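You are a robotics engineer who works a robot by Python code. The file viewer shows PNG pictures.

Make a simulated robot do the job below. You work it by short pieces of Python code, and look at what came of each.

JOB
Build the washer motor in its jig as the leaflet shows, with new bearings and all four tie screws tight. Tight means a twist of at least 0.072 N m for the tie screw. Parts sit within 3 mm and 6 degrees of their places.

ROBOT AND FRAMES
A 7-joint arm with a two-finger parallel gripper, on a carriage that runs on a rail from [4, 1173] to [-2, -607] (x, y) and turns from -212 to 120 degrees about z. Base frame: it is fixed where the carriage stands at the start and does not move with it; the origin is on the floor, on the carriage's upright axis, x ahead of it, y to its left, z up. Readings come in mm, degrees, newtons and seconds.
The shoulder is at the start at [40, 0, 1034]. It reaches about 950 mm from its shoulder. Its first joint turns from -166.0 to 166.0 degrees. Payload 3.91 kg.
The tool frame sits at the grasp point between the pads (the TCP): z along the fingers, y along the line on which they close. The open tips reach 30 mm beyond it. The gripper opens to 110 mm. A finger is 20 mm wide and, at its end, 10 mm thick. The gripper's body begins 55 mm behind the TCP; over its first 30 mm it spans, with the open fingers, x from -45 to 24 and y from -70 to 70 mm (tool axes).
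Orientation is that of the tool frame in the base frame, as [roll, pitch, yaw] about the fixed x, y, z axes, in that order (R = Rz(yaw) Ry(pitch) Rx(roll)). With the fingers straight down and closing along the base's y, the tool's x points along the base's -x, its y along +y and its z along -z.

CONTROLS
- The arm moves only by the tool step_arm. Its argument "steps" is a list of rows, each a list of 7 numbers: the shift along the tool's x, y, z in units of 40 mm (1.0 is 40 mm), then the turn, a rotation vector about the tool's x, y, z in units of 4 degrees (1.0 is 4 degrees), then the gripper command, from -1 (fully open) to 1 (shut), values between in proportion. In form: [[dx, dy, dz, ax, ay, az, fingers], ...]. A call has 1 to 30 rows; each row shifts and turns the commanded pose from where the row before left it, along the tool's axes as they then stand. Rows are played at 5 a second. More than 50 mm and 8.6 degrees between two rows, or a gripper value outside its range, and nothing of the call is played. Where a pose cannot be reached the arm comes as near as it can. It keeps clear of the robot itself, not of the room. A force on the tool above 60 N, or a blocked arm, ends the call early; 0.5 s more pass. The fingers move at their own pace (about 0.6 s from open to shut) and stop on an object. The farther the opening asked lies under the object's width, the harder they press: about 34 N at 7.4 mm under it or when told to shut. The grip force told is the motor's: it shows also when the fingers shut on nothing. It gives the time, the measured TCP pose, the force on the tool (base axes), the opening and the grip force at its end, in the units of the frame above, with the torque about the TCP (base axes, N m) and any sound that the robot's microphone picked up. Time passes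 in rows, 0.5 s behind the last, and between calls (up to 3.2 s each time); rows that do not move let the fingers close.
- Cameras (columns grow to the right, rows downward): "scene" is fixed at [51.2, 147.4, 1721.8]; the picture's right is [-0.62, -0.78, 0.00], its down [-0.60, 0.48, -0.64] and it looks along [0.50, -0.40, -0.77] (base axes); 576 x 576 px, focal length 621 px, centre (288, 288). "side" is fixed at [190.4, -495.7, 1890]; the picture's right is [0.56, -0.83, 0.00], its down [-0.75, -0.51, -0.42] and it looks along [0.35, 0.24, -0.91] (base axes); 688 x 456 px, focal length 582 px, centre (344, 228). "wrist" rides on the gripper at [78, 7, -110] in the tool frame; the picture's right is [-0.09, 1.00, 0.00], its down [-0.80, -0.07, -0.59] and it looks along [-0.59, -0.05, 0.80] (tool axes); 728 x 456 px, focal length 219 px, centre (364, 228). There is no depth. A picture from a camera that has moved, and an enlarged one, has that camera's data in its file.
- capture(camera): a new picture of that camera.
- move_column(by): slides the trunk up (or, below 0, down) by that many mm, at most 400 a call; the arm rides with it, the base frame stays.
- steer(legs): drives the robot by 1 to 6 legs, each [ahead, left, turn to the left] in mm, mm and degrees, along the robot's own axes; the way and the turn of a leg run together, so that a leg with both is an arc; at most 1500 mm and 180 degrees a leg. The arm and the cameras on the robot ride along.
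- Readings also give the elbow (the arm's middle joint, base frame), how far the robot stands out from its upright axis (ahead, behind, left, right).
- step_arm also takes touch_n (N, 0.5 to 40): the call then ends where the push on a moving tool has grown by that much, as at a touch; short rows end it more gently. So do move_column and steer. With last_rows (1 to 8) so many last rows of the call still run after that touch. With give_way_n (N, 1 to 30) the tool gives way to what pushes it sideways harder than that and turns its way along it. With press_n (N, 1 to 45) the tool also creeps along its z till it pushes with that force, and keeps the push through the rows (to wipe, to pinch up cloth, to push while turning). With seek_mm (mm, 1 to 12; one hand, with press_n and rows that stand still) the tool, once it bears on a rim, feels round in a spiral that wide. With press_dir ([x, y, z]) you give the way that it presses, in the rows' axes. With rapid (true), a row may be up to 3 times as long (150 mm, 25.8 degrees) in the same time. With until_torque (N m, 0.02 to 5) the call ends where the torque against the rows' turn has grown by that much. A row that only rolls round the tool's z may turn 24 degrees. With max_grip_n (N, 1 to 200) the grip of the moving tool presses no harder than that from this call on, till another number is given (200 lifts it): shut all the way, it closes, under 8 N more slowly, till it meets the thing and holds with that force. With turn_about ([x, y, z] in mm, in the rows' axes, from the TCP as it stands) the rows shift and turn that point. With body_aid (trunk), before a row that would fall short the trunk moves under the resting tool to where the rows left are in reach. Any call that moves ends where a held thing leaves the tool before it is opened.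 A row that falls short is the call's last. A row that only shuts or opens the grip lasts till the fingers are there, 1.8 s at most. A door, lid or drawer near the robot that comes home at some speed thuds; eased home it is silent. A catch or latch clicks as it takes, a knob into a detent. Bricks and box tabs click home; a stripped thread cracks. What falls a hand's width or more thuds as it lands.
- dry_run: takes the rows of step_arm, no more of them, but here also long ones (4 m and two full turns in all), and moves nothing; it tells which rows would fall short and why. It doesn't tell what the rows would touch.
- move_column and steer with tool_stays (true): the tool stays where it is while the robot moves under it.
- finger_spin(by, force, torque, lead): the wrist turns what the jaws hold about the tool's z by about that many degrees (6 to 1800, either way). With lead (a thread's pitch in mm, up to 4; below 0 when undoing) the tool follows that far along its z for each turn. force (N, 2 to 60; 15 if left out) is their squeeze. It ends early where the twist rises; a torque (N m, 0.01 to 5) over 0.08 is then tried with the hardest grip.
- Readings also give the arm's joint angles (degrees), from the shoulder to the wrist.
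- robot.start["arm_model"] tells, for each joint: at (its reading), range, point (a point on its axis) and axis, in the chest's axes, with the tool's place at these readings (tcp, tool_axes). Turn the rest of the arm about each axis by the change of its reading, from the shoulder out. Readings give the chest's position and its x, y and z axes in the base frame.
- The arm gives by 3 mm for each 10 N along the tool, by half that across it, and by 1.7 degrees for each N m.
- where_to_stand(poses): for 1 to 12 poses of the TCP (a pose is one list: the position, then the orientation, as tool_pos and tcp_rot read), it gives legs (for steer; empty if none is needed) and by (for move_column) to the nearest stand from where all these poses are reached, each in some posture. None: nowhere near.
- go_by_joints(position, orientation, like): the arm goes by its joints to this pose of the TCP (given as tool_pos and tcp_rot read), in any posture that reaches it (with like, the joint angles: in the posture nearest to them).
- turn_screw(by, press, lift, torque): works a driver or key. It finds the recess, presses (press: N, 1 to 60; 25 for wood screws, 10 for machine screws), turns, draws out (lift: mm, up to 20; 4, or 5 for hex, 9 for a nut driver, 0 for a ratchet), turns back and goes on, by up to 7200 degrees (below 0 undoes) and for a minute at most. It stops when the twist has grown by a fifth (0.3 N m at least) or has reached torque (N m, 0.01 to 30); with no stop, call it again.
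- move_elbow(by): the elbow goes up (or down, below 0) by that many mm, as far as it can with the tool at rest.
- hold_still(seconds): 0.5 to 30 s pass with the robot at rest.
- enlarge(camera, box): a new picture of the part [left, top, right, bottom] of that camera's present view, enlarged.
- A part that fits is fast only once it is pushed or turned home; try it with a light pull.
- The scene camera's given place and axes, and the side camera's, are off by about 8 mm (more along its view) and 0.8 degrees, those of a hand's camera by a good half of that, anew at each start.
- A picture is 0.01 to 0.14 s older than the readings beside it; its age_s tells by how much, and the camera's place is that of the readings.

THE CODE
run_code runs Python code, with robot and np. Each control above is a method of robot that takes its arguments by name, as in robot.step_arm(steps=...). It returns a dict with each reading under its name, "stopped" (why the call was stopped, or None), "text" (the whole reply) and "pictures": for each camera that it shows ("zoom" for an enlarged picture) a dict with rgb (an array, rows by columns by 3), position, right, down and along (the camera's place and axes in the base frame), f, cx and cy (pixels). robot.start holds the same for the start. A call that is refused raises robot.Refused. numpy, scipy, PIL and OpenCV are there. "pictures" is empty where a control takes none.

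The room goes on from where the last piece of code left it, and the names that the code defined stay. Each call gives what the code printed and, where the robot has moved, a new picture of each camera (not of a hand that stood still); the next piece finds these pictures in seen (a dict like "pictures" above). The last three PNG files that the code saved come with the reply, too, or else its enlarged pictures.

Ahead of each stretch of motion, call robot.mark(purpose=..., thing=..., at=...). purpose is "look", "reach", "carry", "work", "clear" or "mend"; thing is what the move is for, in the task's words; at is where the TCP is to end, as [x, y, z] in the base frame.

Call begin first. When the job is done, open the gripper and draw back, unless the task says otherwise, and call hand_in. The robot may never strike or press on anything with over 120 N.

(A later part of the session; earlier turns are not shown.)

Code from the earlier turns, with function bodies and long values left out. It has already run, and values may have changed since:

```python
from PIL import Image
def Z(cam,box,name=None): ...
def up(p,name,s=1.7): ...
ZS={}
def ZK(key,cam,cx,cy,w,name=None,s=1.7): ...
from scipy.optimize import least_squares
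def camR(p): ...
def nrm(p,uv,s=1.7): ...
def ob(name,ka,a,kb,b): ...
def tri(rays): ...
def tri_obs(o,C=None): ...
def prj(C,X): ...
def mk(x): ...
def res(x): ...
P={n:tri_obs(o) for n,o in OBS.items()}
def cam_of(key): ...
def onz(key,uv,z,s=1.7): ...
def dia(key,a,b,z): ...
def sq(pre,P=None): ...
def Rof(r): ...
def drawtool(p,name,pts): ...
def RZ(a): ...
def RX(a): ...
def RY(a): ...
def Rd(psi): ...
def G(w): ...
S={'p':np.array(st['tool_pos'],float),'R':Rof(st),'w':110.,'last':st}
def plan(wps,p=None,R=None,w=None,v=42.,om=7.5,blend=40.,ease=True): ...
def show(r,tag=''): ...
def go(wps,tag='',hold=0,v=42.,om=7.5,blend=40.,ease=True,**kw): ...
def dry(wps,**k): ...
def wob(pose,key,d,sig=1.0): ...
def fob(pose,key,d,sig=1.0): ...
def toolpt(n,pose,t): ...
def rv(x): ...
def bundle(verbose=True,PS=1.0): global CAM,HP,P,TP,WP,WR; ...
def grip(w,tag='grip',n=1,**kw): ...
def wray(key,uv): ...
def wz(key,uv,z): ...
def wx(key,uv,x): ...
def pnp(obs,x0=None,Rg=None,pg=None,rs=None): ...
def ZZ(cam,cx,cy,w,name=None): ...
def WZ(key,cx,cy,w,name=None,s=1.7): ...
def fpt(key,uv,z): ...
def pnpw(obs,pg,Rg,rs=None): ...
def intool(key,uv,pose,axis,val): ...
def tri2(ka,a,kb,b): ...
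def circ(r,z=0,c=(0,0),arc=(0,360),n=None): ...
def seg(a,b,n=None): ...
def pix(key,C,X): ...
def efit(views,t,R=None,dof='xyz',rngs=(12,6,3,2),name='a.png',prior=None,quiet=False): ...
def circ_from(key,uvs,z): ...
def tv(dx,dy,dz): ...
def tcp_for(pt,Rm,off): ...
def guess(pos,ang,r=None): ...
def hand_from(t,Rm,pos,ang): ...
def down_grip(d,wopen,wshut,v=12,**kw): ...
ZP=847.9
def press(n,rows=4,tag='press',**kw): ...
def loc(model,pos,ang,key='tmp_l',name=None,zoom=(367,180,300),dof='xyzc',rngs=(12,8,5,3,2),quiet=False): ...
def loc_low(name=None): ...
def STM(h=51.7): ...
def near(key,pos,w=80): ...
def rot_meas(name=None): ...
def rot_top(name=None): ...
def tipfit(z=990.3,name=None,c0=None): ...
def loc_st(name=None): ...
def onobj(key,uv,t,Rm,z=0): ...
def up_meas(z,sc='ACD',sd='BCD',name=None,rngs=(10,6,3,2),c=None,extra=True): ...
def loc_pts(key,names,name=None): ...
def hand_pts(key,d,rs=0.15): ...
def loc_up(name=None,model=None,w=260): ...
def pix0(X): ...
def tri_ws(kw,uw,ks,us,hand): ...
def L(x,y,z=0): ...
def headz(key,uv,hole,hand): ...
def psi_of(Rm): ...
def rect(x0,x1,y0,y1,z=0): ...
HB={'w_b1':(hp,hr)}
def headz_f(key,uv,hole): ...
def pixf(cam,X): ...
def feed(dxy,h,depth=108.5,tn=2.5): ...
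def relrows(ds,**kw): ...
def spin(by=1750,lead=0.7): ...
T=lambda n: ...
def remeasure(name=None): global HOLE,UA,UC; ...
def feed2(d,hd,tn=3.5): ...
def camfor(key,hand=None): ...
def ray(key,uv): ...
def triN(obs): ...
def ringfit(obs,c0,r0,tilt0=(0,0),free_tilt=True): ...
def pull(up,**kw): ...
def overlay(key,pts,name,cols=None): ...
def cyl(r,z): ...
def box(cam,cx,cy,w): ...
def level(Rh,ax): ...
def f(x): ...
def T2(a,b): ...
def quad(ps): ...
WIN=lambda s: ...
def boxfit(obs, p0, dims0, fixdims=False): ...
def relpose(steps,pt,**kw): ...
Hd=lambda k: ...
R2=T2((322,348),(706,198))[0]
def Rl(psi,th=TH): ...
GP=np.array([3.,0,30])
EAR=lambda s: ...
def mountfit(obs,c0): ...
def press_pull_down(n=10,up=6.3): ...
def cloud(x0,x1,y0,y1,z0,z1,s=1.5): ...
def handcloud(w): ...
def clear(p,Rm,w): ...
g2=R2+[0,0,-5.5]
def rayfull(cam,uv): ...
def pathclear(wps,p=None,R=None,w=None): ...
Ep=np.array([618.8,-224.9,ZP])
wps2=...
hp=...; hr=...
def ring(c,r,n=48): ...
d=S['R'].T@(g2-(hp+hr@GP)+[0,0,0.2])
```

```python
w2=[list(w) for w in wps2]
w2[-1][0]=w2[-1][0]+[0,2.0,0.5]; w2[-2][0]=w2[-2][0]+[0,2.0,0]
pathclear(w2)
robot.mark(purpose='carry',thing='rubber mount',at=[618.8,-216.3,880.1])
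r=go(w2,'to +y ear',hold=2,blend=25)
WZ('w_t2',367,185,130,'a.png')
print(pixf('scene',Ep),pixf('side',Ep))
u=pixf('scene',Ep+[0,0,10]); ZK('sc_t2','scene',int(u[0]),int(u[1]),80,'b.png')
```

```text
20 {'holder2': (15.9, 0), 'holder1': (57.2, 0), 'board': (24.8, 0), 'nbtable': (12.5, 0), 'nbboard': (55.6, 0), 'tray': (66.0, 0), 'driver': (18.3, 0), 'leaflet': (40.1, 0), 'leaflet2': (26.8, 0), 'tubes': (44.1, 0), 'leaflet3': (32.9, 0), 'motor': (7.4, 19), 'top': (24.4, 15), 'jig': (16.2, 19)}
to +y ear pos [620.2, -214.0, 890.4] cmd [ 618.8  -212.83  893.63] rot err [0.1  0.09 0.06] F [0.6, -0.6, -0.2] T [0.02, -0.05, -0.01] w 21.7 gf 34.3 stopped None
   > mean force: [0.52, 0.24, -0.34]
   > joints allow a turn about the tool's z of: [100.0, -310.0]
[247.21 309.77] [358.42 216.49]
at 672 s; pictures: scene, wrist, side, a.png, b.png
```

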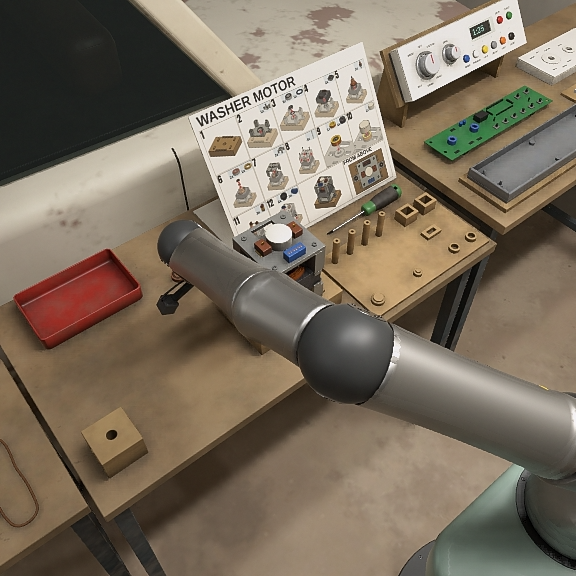

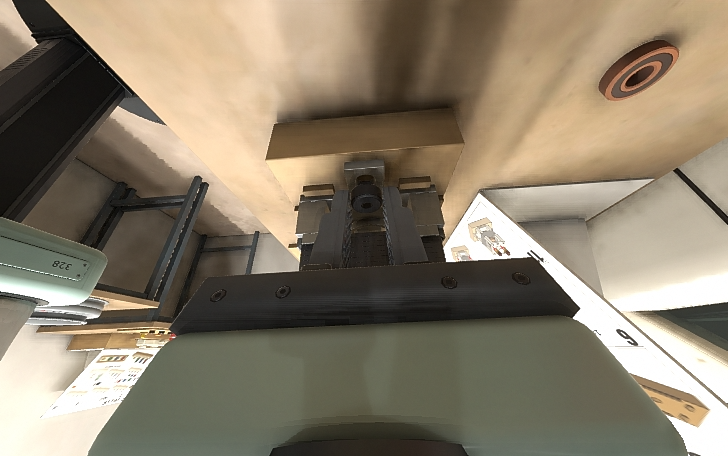

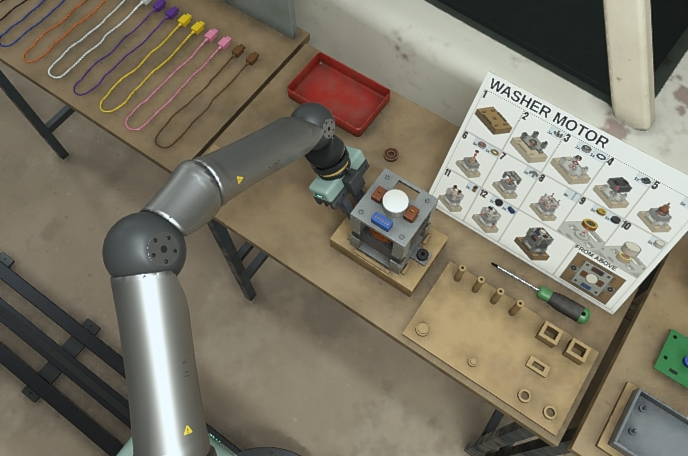

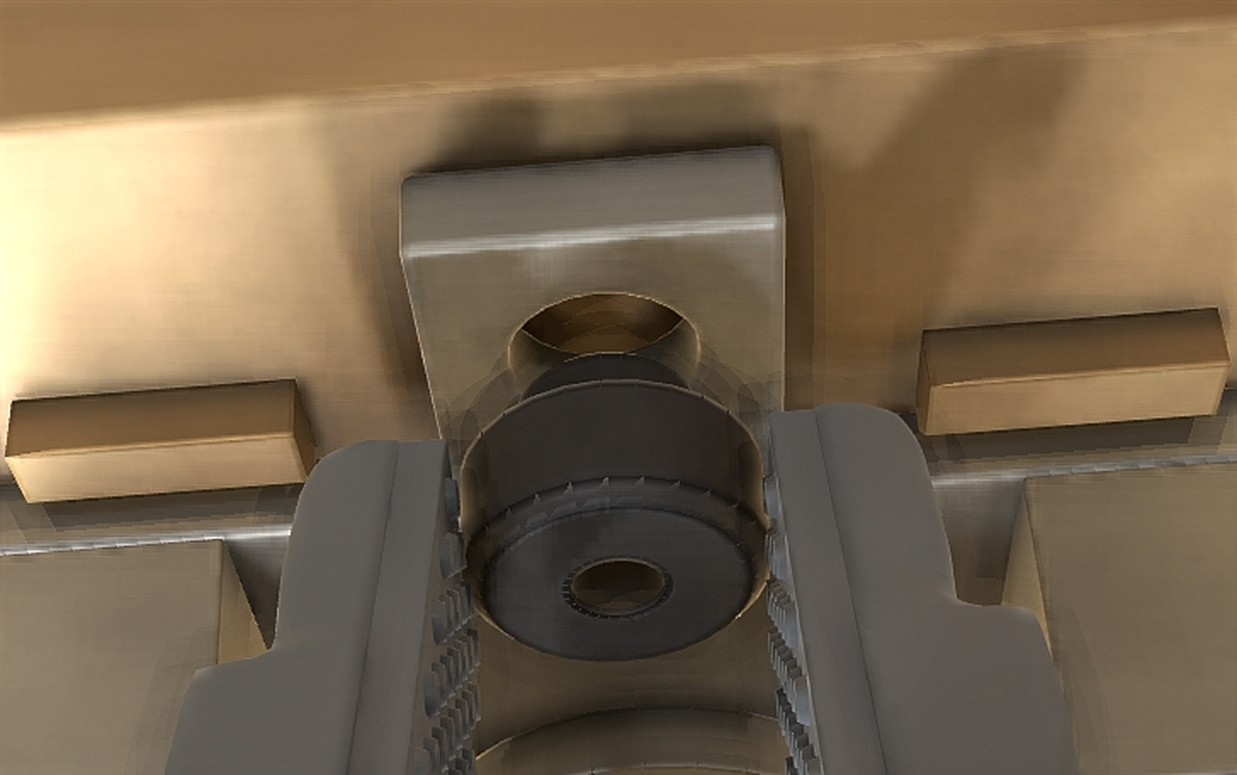

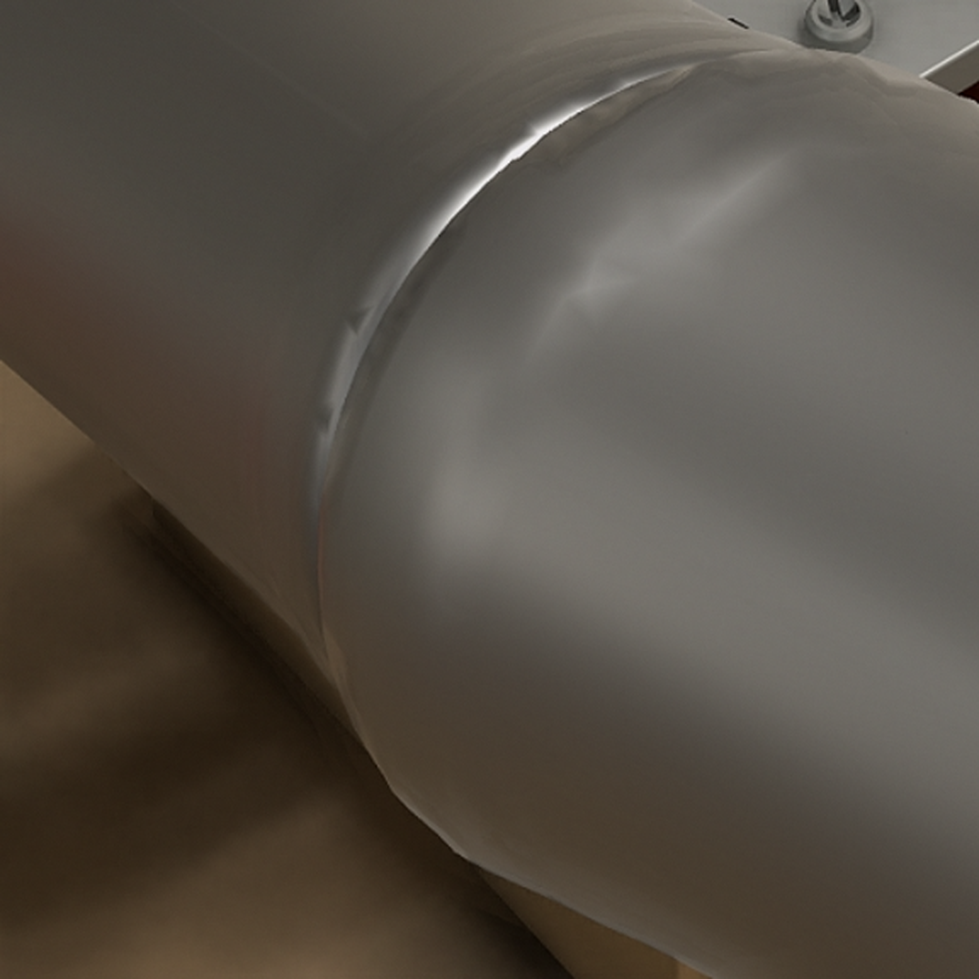

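```python
WZ('w_t2w',367,170,260,'a.png')
ZK('sd_t2','side',350,200,70,'b.png')
WZ('w_t2z',366,190,70,'c.png')
print({k:P[k] for k in P if k.startswith('jig')}); print(list(P.keys()))
print([k for k in ZS.keys()][-40:])
print(WP,WR)
```

```text
{'jigA': array([ 685.86, -204.46,  839.84]), 'jigB': array([ 685.29, -393.71,  839.97]), 'jigC': array([ 550.1 , -393.16,  839.75]), 'jigD': array([ 550.58, -204.11,  839.78]), 'jigH': array([ 617.97, -298.87,  840.28]), 'jigDb': array([ 550.74, -203.89,  801.75])}
['lowA', 'lowB', 'lowC', 'lowD', 'earP', 'earM', 'earP1', 'earP2', 'earM1', 'earM2', 'seat', 'jigA', 'jigB', 'jigC', 'jigD', 'jigH', 'jigDb', 'stA', 'stB', 'stC', 'stD', 'stcA', 'stcB', 'stcC', 'stcCb', 'upA', 'upB', 'upC', 'upD', 'upH', 'upcA', 'upcB', 'upcC', 'upcD', 'rotT', 'rbD', 'rbC', 'rbCb', 'rbDb', 'wave', 'brass', 'mag', 'coil', 'bdD', 'peg1', 'bdA', 'scr1', 'scr2', 'scr3', 'scr4', 'cap', 'dtip', 'brgK', 'brgO', 'rub1', 'rh1', 'rh2', 'peg2', 'rub2', 'dhole']
['sd_c', 'W_b1', 'W_coil1', 'W_con1', 'W_b2', 'W_coil2', 'W_con2', 'W_b4', 'W_a4', 'W_con4', 'W_cap4', 'W_coil3', 'sc_hand', 'sd_hand', 'W_coil5', 'sc_k', 'sd_k', 'W_br5', 'W_t', 'sc_lf', 'sd_lf', 'W_b6', 'W_b7', 'W_r2', 'W_r1', 'sc_c2', 'sd_c2', 'sc_r1', 'sc_e', 'sd_e', 'w_m2', 'W_m2', 'W_m2b', 'sd_m1', 'w_m2g', 'w_t2', 'sc_t2', 'w_t2w', 'sd_t2', 'w_t2z']
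[  77.98    4.27 -108.54] [[-0.08  1.   -0.  ]
 [-0.8  -0.07 -0.59]
 [-0.59 -0.05  0.8 ]]
at 672 s; pictures: a.png, b.png, c.png
```

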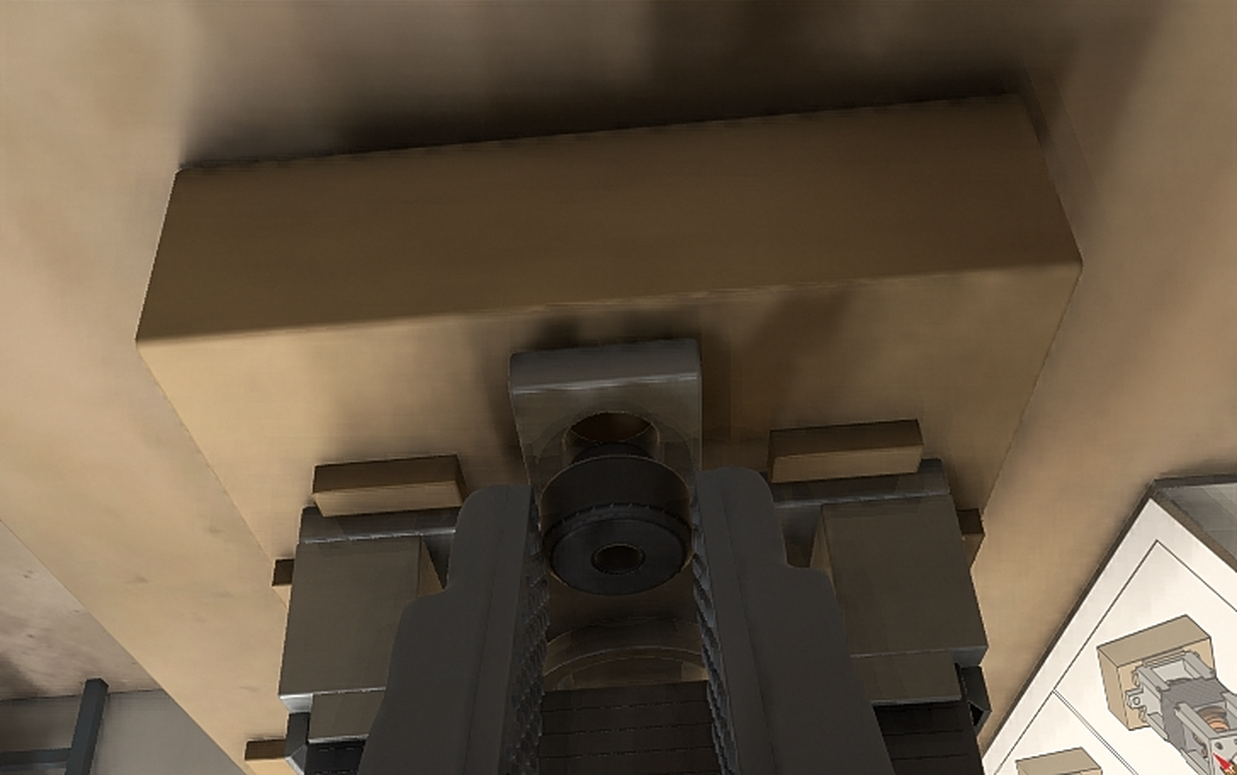

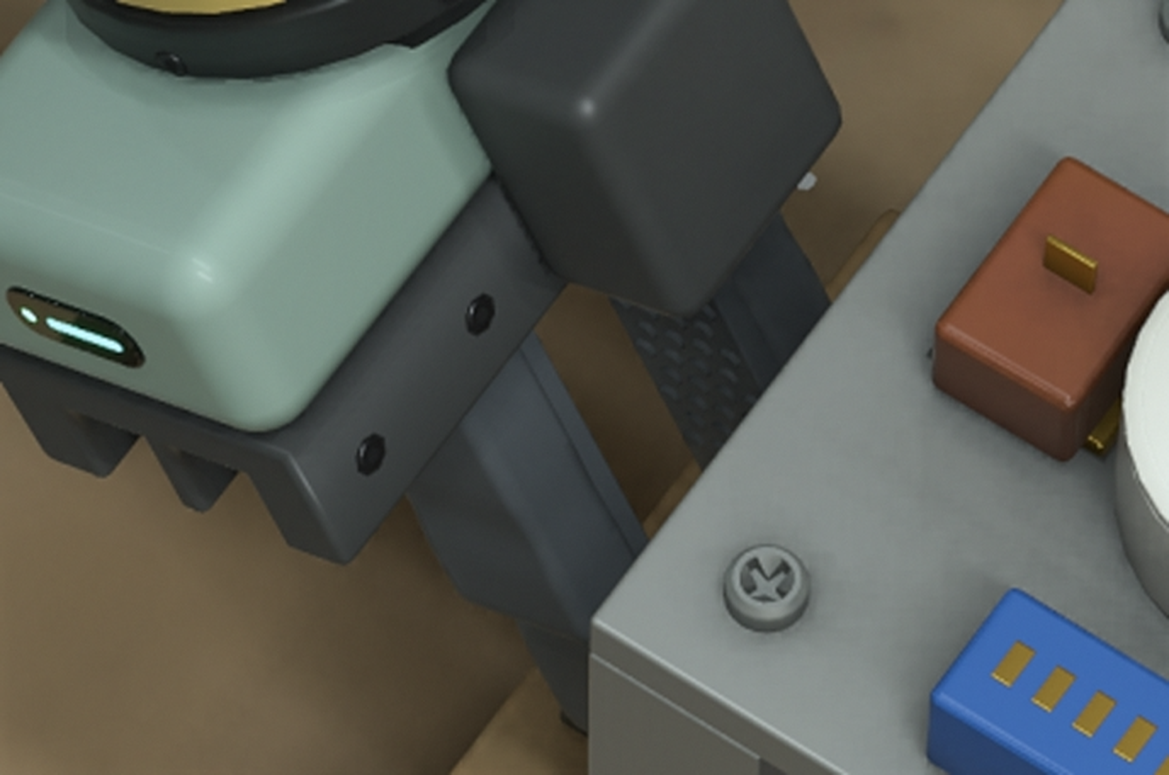

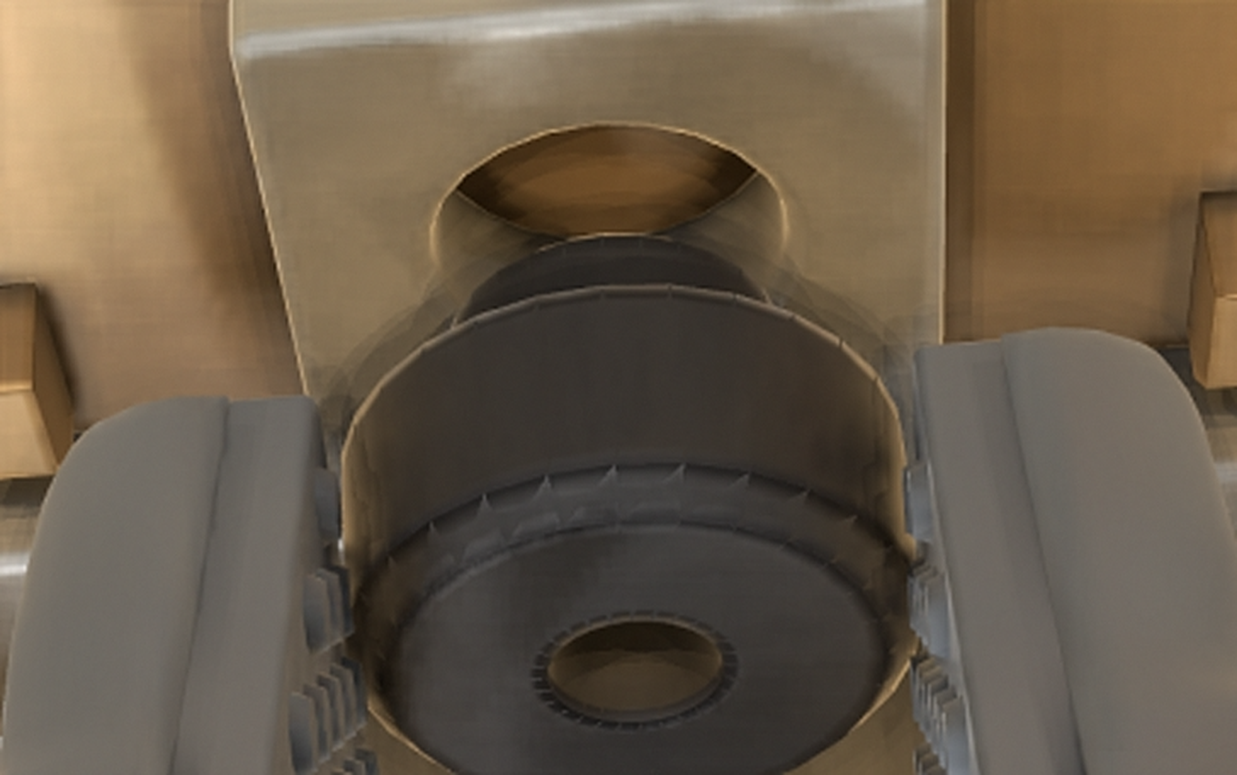

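```python
Ab=P['jigA'].copy(); Ab[2]=801.5
hp2,hr2=hand_pts('w_t2w',[('jigD',(136,342)),('jigA',(1082,263)),('jigDb',(178,170)),(Ab,(1019,95))])
print(hp2,S['last']['tool_pos'])
for k in ('w_t2w','w_t2z','w_t2'):
    ZS['W'+k[1:]]=ZS[k]; HB['W'+k[1:]]=(hp2,hr2)
hole=[(431,240),(440,205),(463,174),(500,149),(560,129),(620,124),(680,131),(730,149),(768,180),(787,218)]
print('hole',circ_from('W_t2z',hole,ZP),Ep)
top=[(400,650),(430,592),(480,558),(560,531),(640,523),(720,529),(800,553),(855,590),(880,640),(860,705),(420,715)]
bot=[(343,455),(357,414),(385,378),(425,344),(480,314),(540,294),(600,286),(670,285),(735,294),(795,314),(842,342),(878,376),(901,415)]
stem=[(470,295),(500,266),(550,243),(600,235),(650,236),(700,249),(740,271)]
x=mountfit([('W_t2z',9.85,0,top)],[618.8,-223,870])
x=mountfit([('W_t2z',11.25,-10.3,bot)],[618.8,-223,870])
x=mountfit([('W_t2z',9.85,0,top),('W_t2z',11.25,-10.3,bot)],[618.8,-223,870]); print(hr2.T@(x-hp2))
print('from grasp',hp2+hr2@np.array([0.8,0,25.2]))
WZ('w_tt',640,75,140,'a.png'); print(P['brgO'],P['brgK'],P['earP'],P['earP1'],P['earP2'])
```

```text
res [-0.25 -0.56 -0.37  0.49  0.23  0.48  0.45 -0.41  0.01 -0.48 -0.1 ]
[ 618.5  -215.4   890.81] [620.2, -214.0, 890.4]
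hole (array([ 618.25, -225.36,  847.9 ]), np.float64(7.597944624707917)) [ 618.8 -224.9  847.9]
[ 618.43 -230.47  865.7 ] [ 0.01  0.2   0.15  0.03 -0.12 -0.16 -0.1   0.04  0.09  0.06 -0.23]
[ 618.51 -223.6   871.15] [ 0.06  0.   -0.08 -0.06  0.    0.07 -0.    0.01  0.03  0.01 -0.05 -0.04  0.03]
[ 618.45 -227.18  868.1 ] [-0.29 -0.01  0.01 -0.05 -0.16 -0.18 -0.13 -0.04 -0.06 -0.19 -0.64  0.42  0.27  0.1   0.04  0.03  0.06 -0.05 -0.04 -0.    0.01  0.    0.09  0.25]
[-1.08  0.01 25.55]
from grasp [ 618.44 -225.33  867.63]
[ 502.36 -587.09  818.15] [ 505.81 -516.45  820.13] [555.05 -22.21 808.24] [569.08  -9.25 807.76] [541.97  -8.38 808.  ]
at 672 s; pictures: a.png
```

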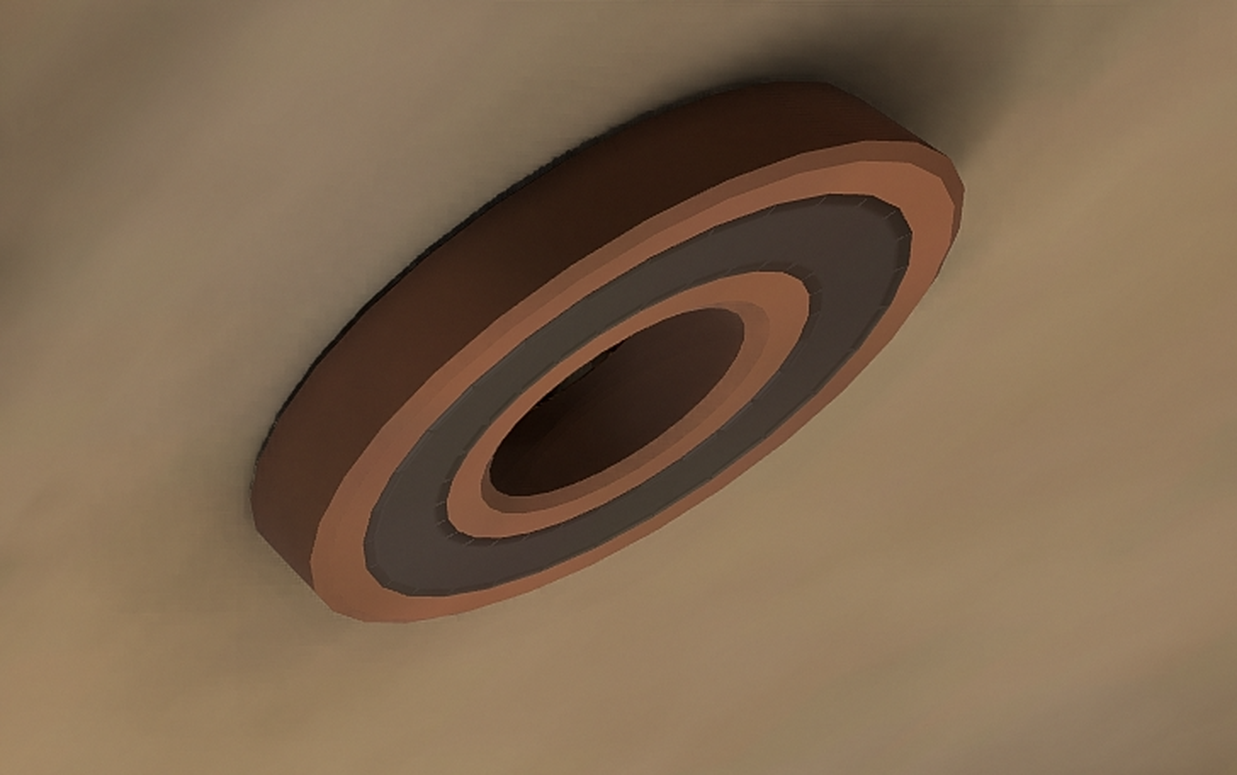

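```python
print(circ_from('W_m2b',[(443,345),(446,320),(457,296),(482,273),(519,250),(560,236),(610,229),(655,231),(697,243),(735,261),(765,286),(778,310),(783,345)],808.66))
# hand at the grasp, orientation as at hover
def fg(x):
    return np.concatenate([(prj((WP,WR),hr.T@(np.array(n)-x))-nrm(ZS['w_m2g'],uv))*ZS['w_m2g']['f']*1.7 for n,uv in [((643.86,-717.4,834.8),(190,612)),((643.7,-682.2,834.8),(398,118)),(R2,(618,624))]])
q=least_squares(fg,hp); print(q.x,q.x-hp,q.fun.round(1),'mount in tool',hr.T@(R2-q.x))
o,d=ray('W_t2z',(634,670))
for z in (867,868,869,870,871):
    X=o+d*(z-o[2])/d[2]; print(X,hr2.T@(X-hp2), circ_from('W_t2z',bot,z-10.3), circ_from('W_t2z',top,z)[1])
overlay('W_t2z',[ring((618.45,-226.3,868.9),9.85),ring((618.45,-226.3,858.6),11.25),ring((618.45,-226.3,851.3),7),ring((618.25,-225.36,ZP),7.6)],'a.png')
```

```text
(array([ 673.85, -732.95,  808.66]), np.float64(11.53334831233518))
[ 669.14 -723.09  840.84] [ -0.43   3.2  -18.25] [ 2.8  3.3 -2.3 -0.8  0.2 -2.8] mount in tool [-0.22  0.03 24.26]
[ 618.29 -228.85  867.  ] [-2.13 -0.14 27.26] (array([ 618.32, -229.02,  856.7 ]), np.float64(11.737238402454805)) 9.704403837436715
[ 618.35 -227.39  868.  ] [-1.23 -0.1  25.74] (array([ 618.37, -227.72,  857.7 ]), np.float64(11.619285015503163)) 9.595619133859735
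[ 618.4  -225.94  869.  ] [-0.33 -0.05 24.22] (array([ 618.41, -226.41,  858.7 ]), np.float64(11.501331628583847)) 9.486834430279869
[ 618.45 -224.48  870.  ] [ 0.57  0.   22.69] (array([ 618.46, -225.1 ,  859.7 ]), np.float64(11.383378241644172)) 9.378049726693915
[ 618.5  -223.02  871.  ] [ 1.46  0.05 21.17] (array([ 618.51, -223.79,  860.7 ]), np.float64(11.265424854748082)) 9.269265023123634
at 672 s; pictures: a.png
```

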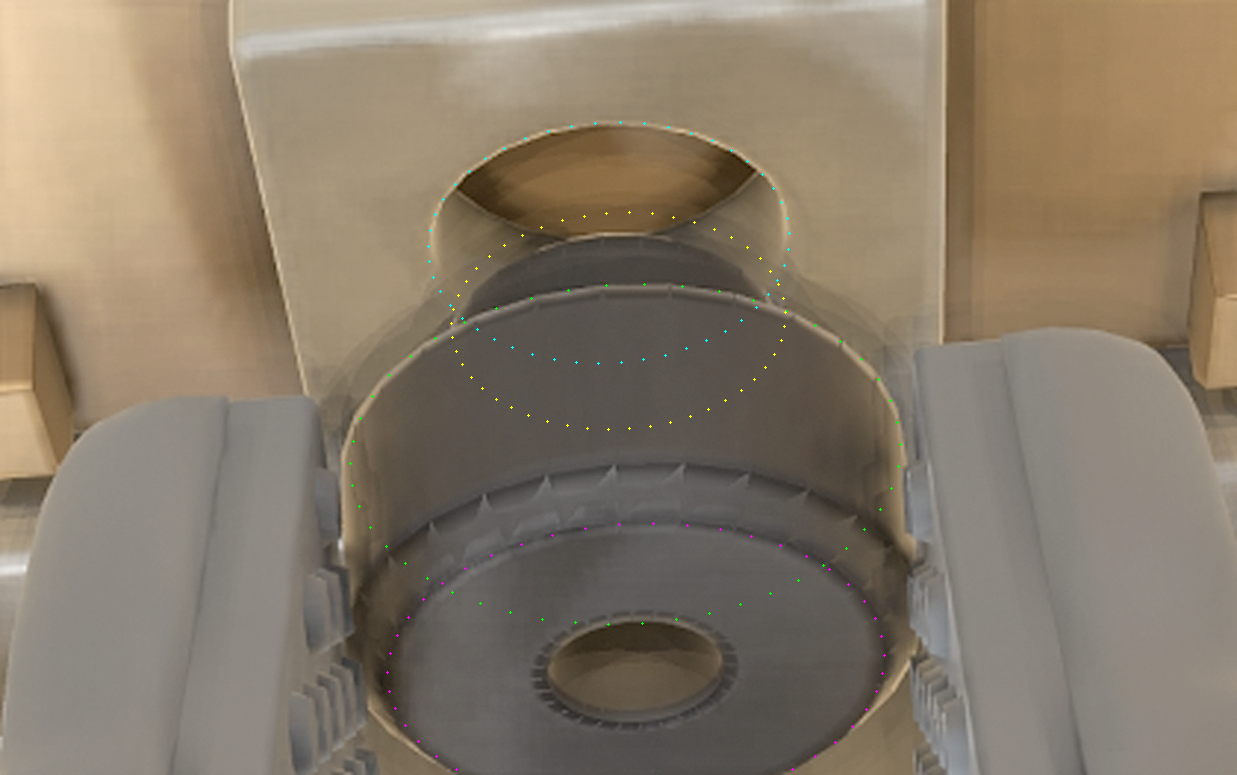

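```python
r=relrows([(-0.15,0.7,-1.5),(0,0,-3),(0,0,-3),(0,0,-3),(0,0,-2.5),(0,0,-2)],touch_n=5)
WZ('w_s2',366,190,70,'a.png')
```

```text
rel pos [619.1, -213.0, 880.3] cmd [ 619.1 -213.   880.3] rot err [-0.  -0.   0.1] F [-0.5, 0.7, -0.2] T [0.01, -0.08, 0.02] w 21.7 gf 34.3 stopped stopped in row 6: the force on the tool changed by as much as was asked; the commanded pose now lies on the row's line, as far along as the tool got
   > joints allow a turn about the tool's z of: [90.0, -310.0]
   > heard: snap
   > stopped in row 6: the force on the tool changed by as much as was asked; the commanded pose now lies on the row's line, as far along as the tool got
at 674 s; pictures: scene, wrist, side, a.png
```

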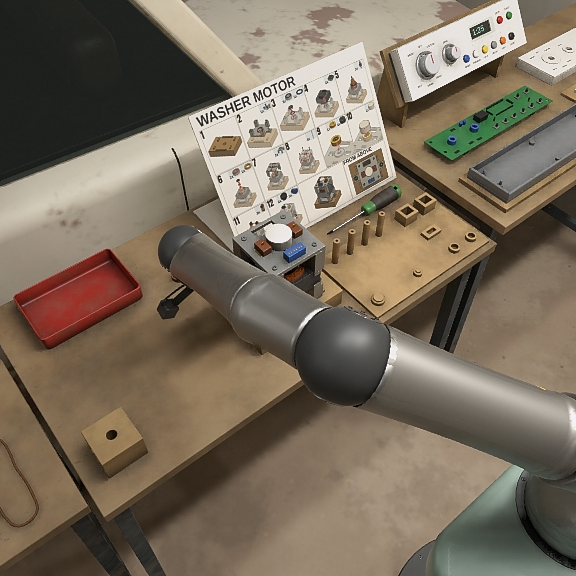

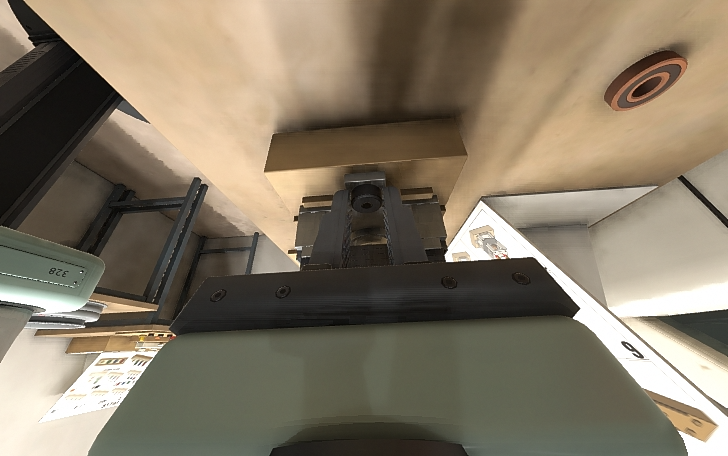

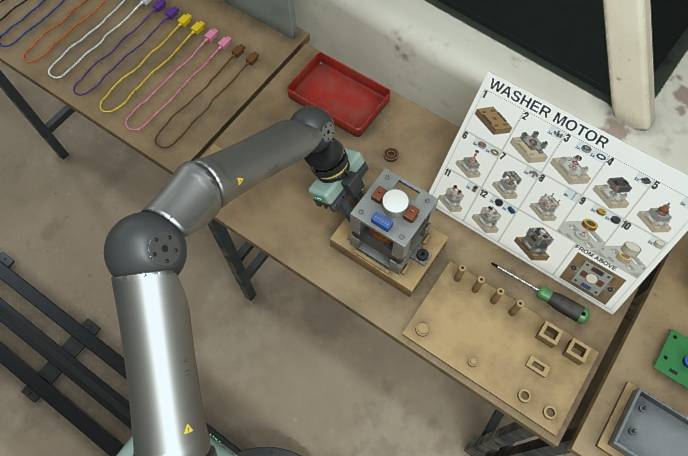

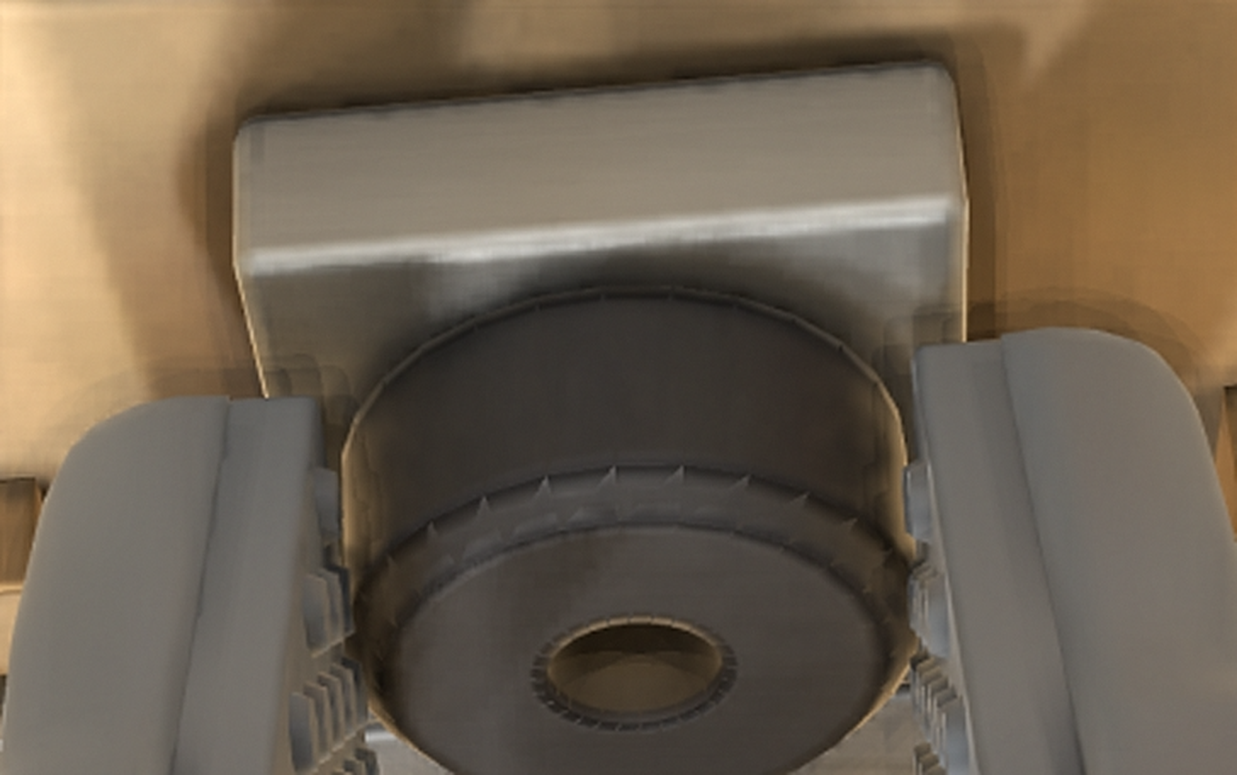

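```python
robot.mark(purpose='work',thing='rubber mount',at=[619,-213,880])
press_pull_down()
WZ('w_s3',366,190,70,'a.png')
```

```text
press pos [619.1, -212.9, 880.2] cmd [ 619.1 -212.9  880.2] rot err [-0.2  -0.09  0.14] F [-1.4, -1.7, 9.4] T [-0.06, 0.05, 0.0] w 21.7 gf 34.0 stopped None
   > mean force: [-1.56, 0.17, 9.41]
   > joints allow a turn about the tool's z of: [90.0, -310.0]
rel pos [619.1, -212.9, 880.2] cmd [ 619.1 -212.9  886.5] rot err [-0.   0.   0.1] F [-1.4, -1.9, -2.5] T [-0.07, -0.03, 0.0] w 21.7 gf 33.9 stopped None
   > mean force: [-1.9, -1.55, -2.44]
   > joints allow a turn about the tool's z of: [90.0, -310.0]
at 676 s; pictures: scene, wrist, side, a.png
```

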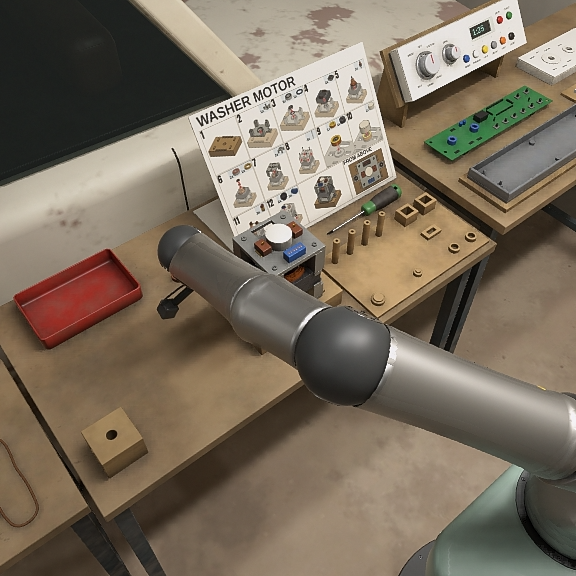

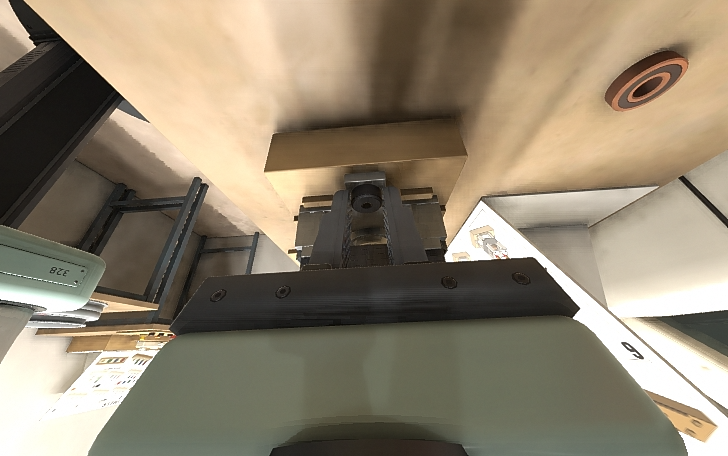

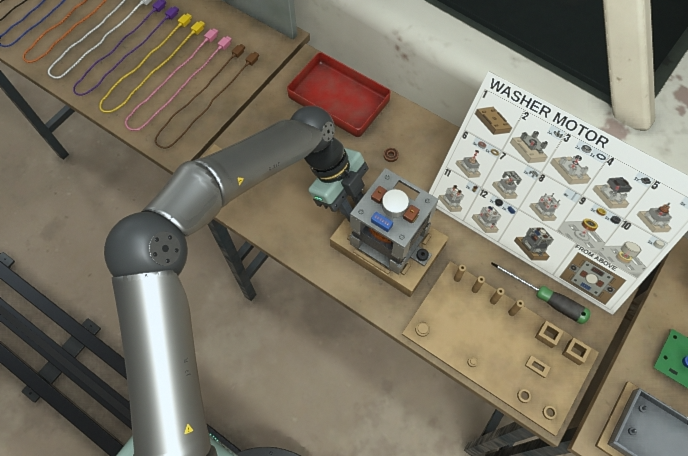

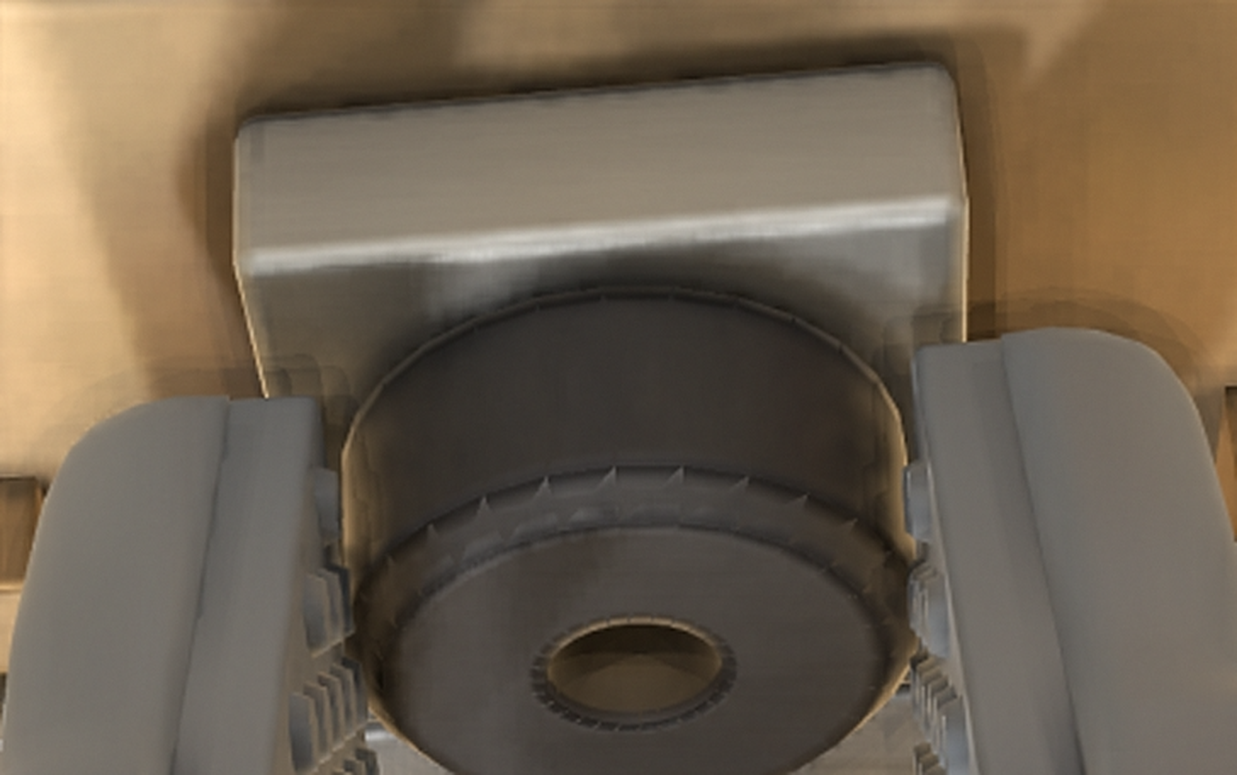

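```python
S['p']=np.array([619.1,-212.9,881.6])
wo=[(np.array([619.1,-196.0,916.0]),None,33),(np.array([612.,-135.,1000.]),None,80)]
pathclear(wo,w=33); dry(wo,blend=25)
robot.mark(purpose='clear',thing='rubber mount',at=[612,-135,1000])
grip(33,'open')
r=go(wo,'back',hold=1,blend=25)
WZ('w_end',364,215,260,'a.png')
ZK('sd_end','side',390,222,180,'b.png')
ZK('sc_end','scene',280,270,170,'c.png')
```

```text
5 {'leaflet': (97.6, 0), 'leaflet2': (77.8, 0), 'motor': (16.7, 0), 'top': (34.5, 0), 'jig': (23.2, 0), 'leaflet3': (75.9, 0)}
5 every row is in reach
open pos [620.2, -211.9, 882.2] cmd [ 619.1 -212.9  881.6] rot err [-0.   0.   0.1] F [0.0, 1.2, -0.2] T [0.03, -0.03, 0.05] w 32.8 gf 0.0 stopped None
   > mean force: [-0.5, -0.18, -0.72]
   > joints allow a turn about the tool's z of: [90.0, -310.0]
back pos [611.0, -135.6, 1000.7] cmd [ 612. -135. 1000.] rot err [ 0.2  -0.18  0.08] F [1.3, 0.6, -0.3] T [-0.03, -0.01, 0.04] w 79.5 gf 0.1 stopped None
   > joints allow a turn about the tool's z of: [80.0, -300.0]
at 678 s; pictures: scene, wrist, side, a.png, b.png, c.png
```

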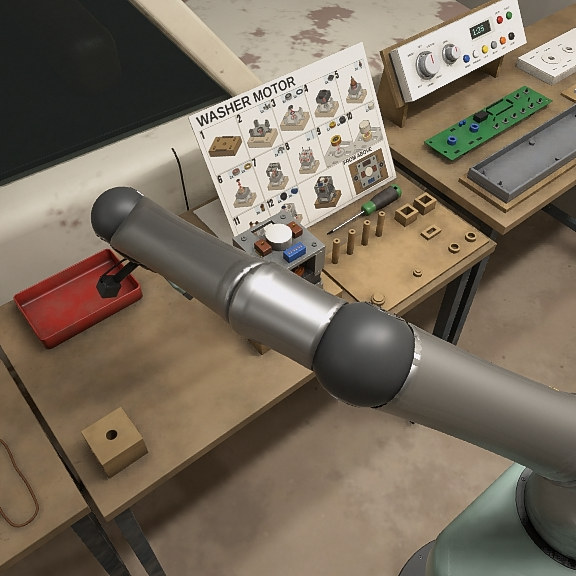

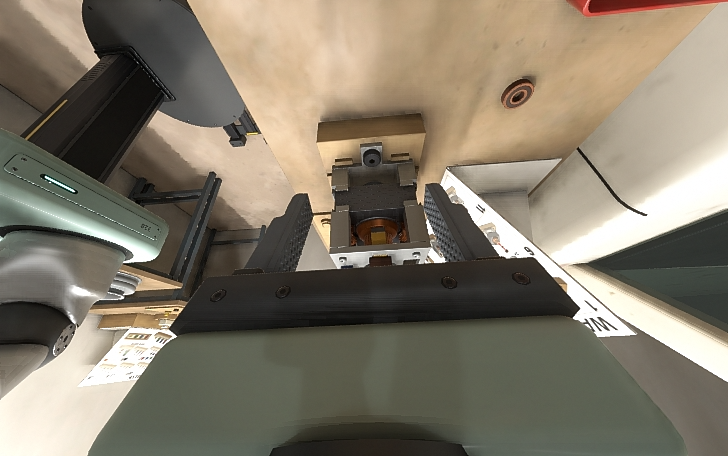

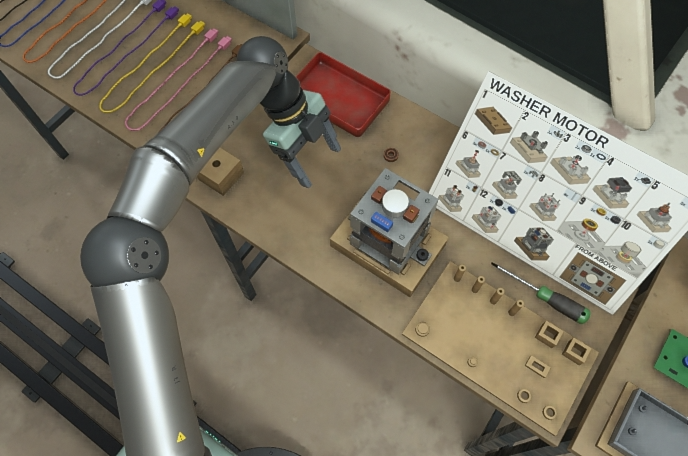

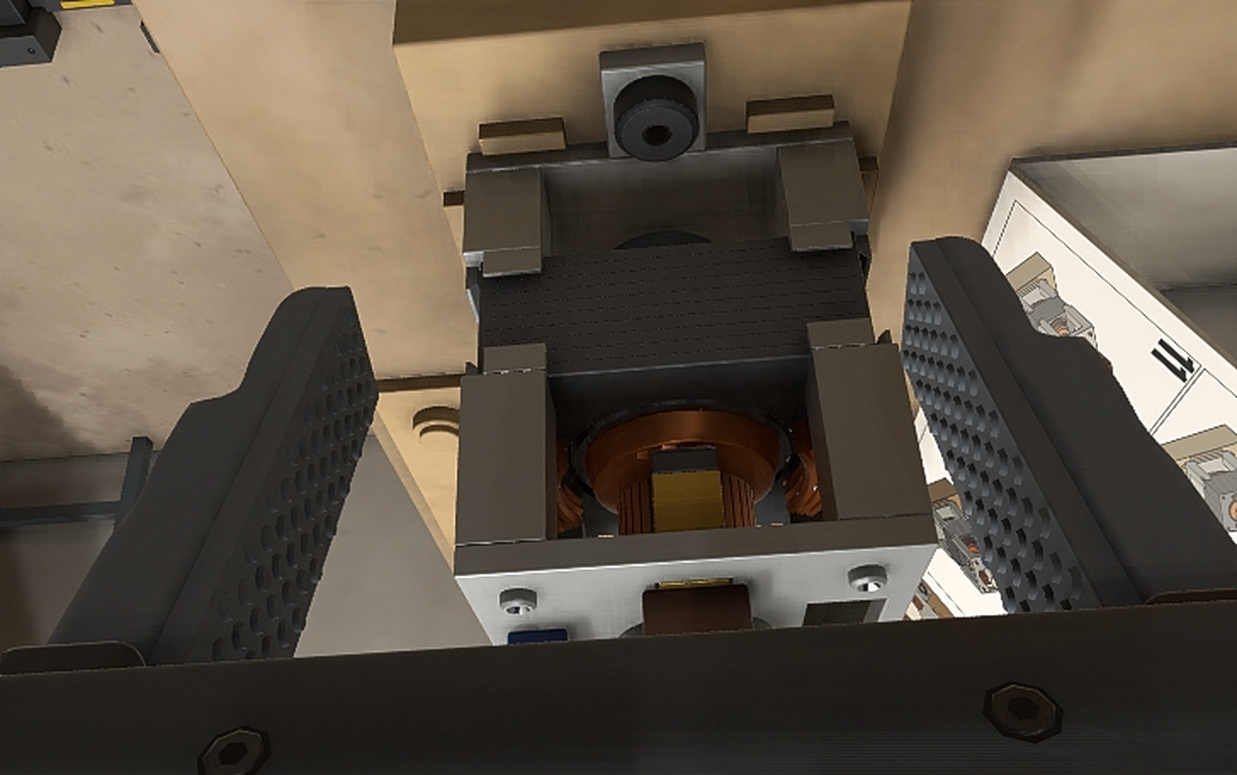

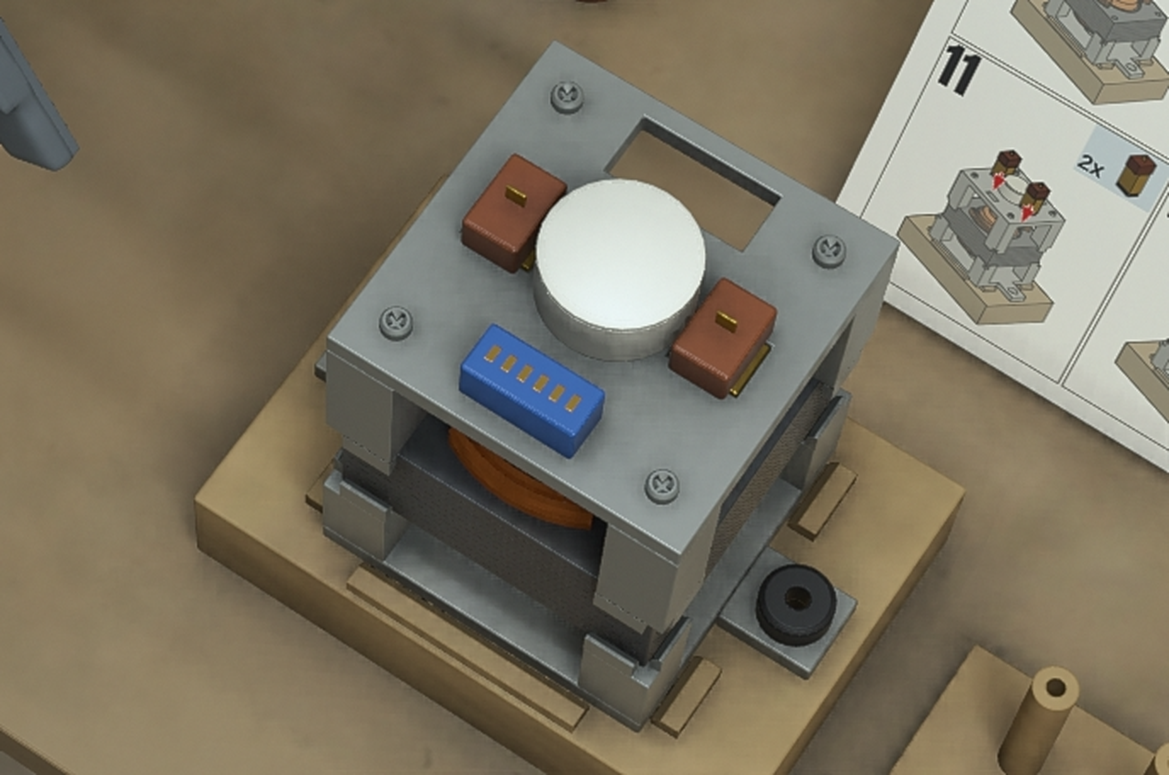

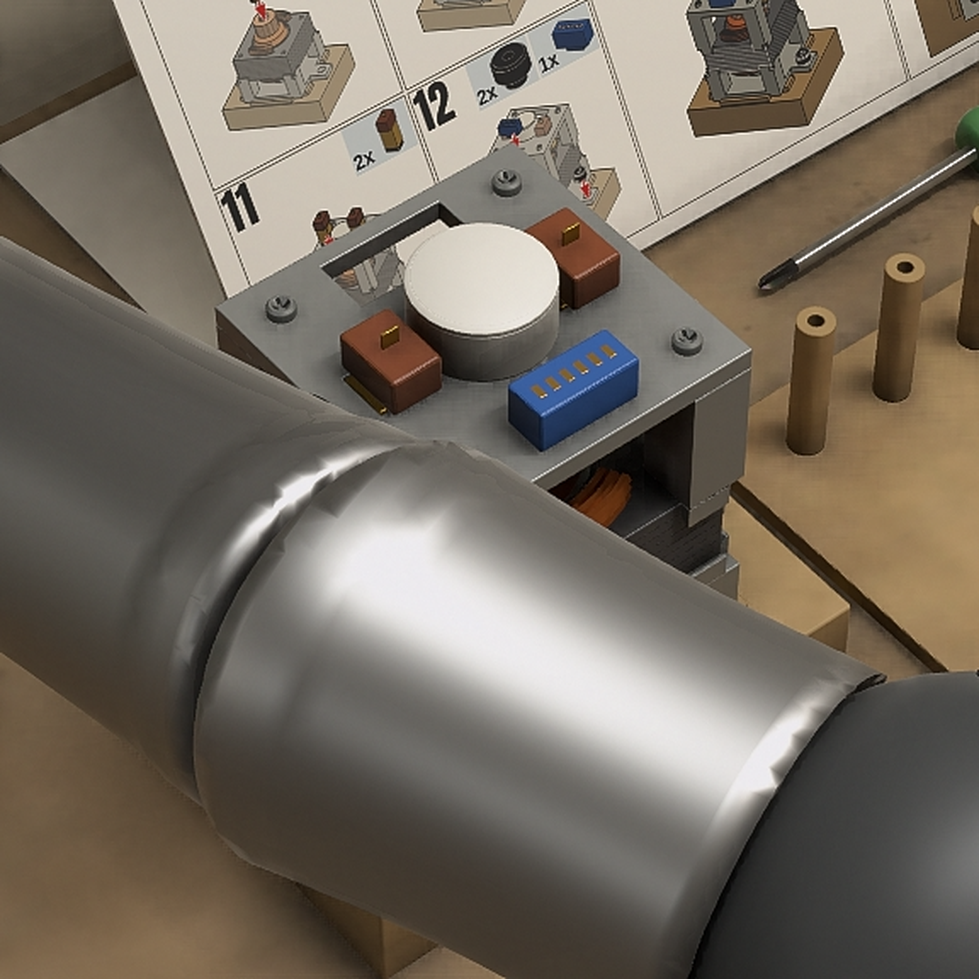

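```python
ZK('sd_lf2','side',560,195,300,'a.png')
ZK('sc_lf2','scene',296,140,220,'b.png')
a=robot.start['pictures']['side']['rgb']; b=robot.capture(camera='side')['pictures']['side']['rgb']
Image.fromarray(np.vstack([a,b])).resize((1032,1368)).save('c.png')
```

```text
at 678 s; pictures: a.png, b.png, c.png
```

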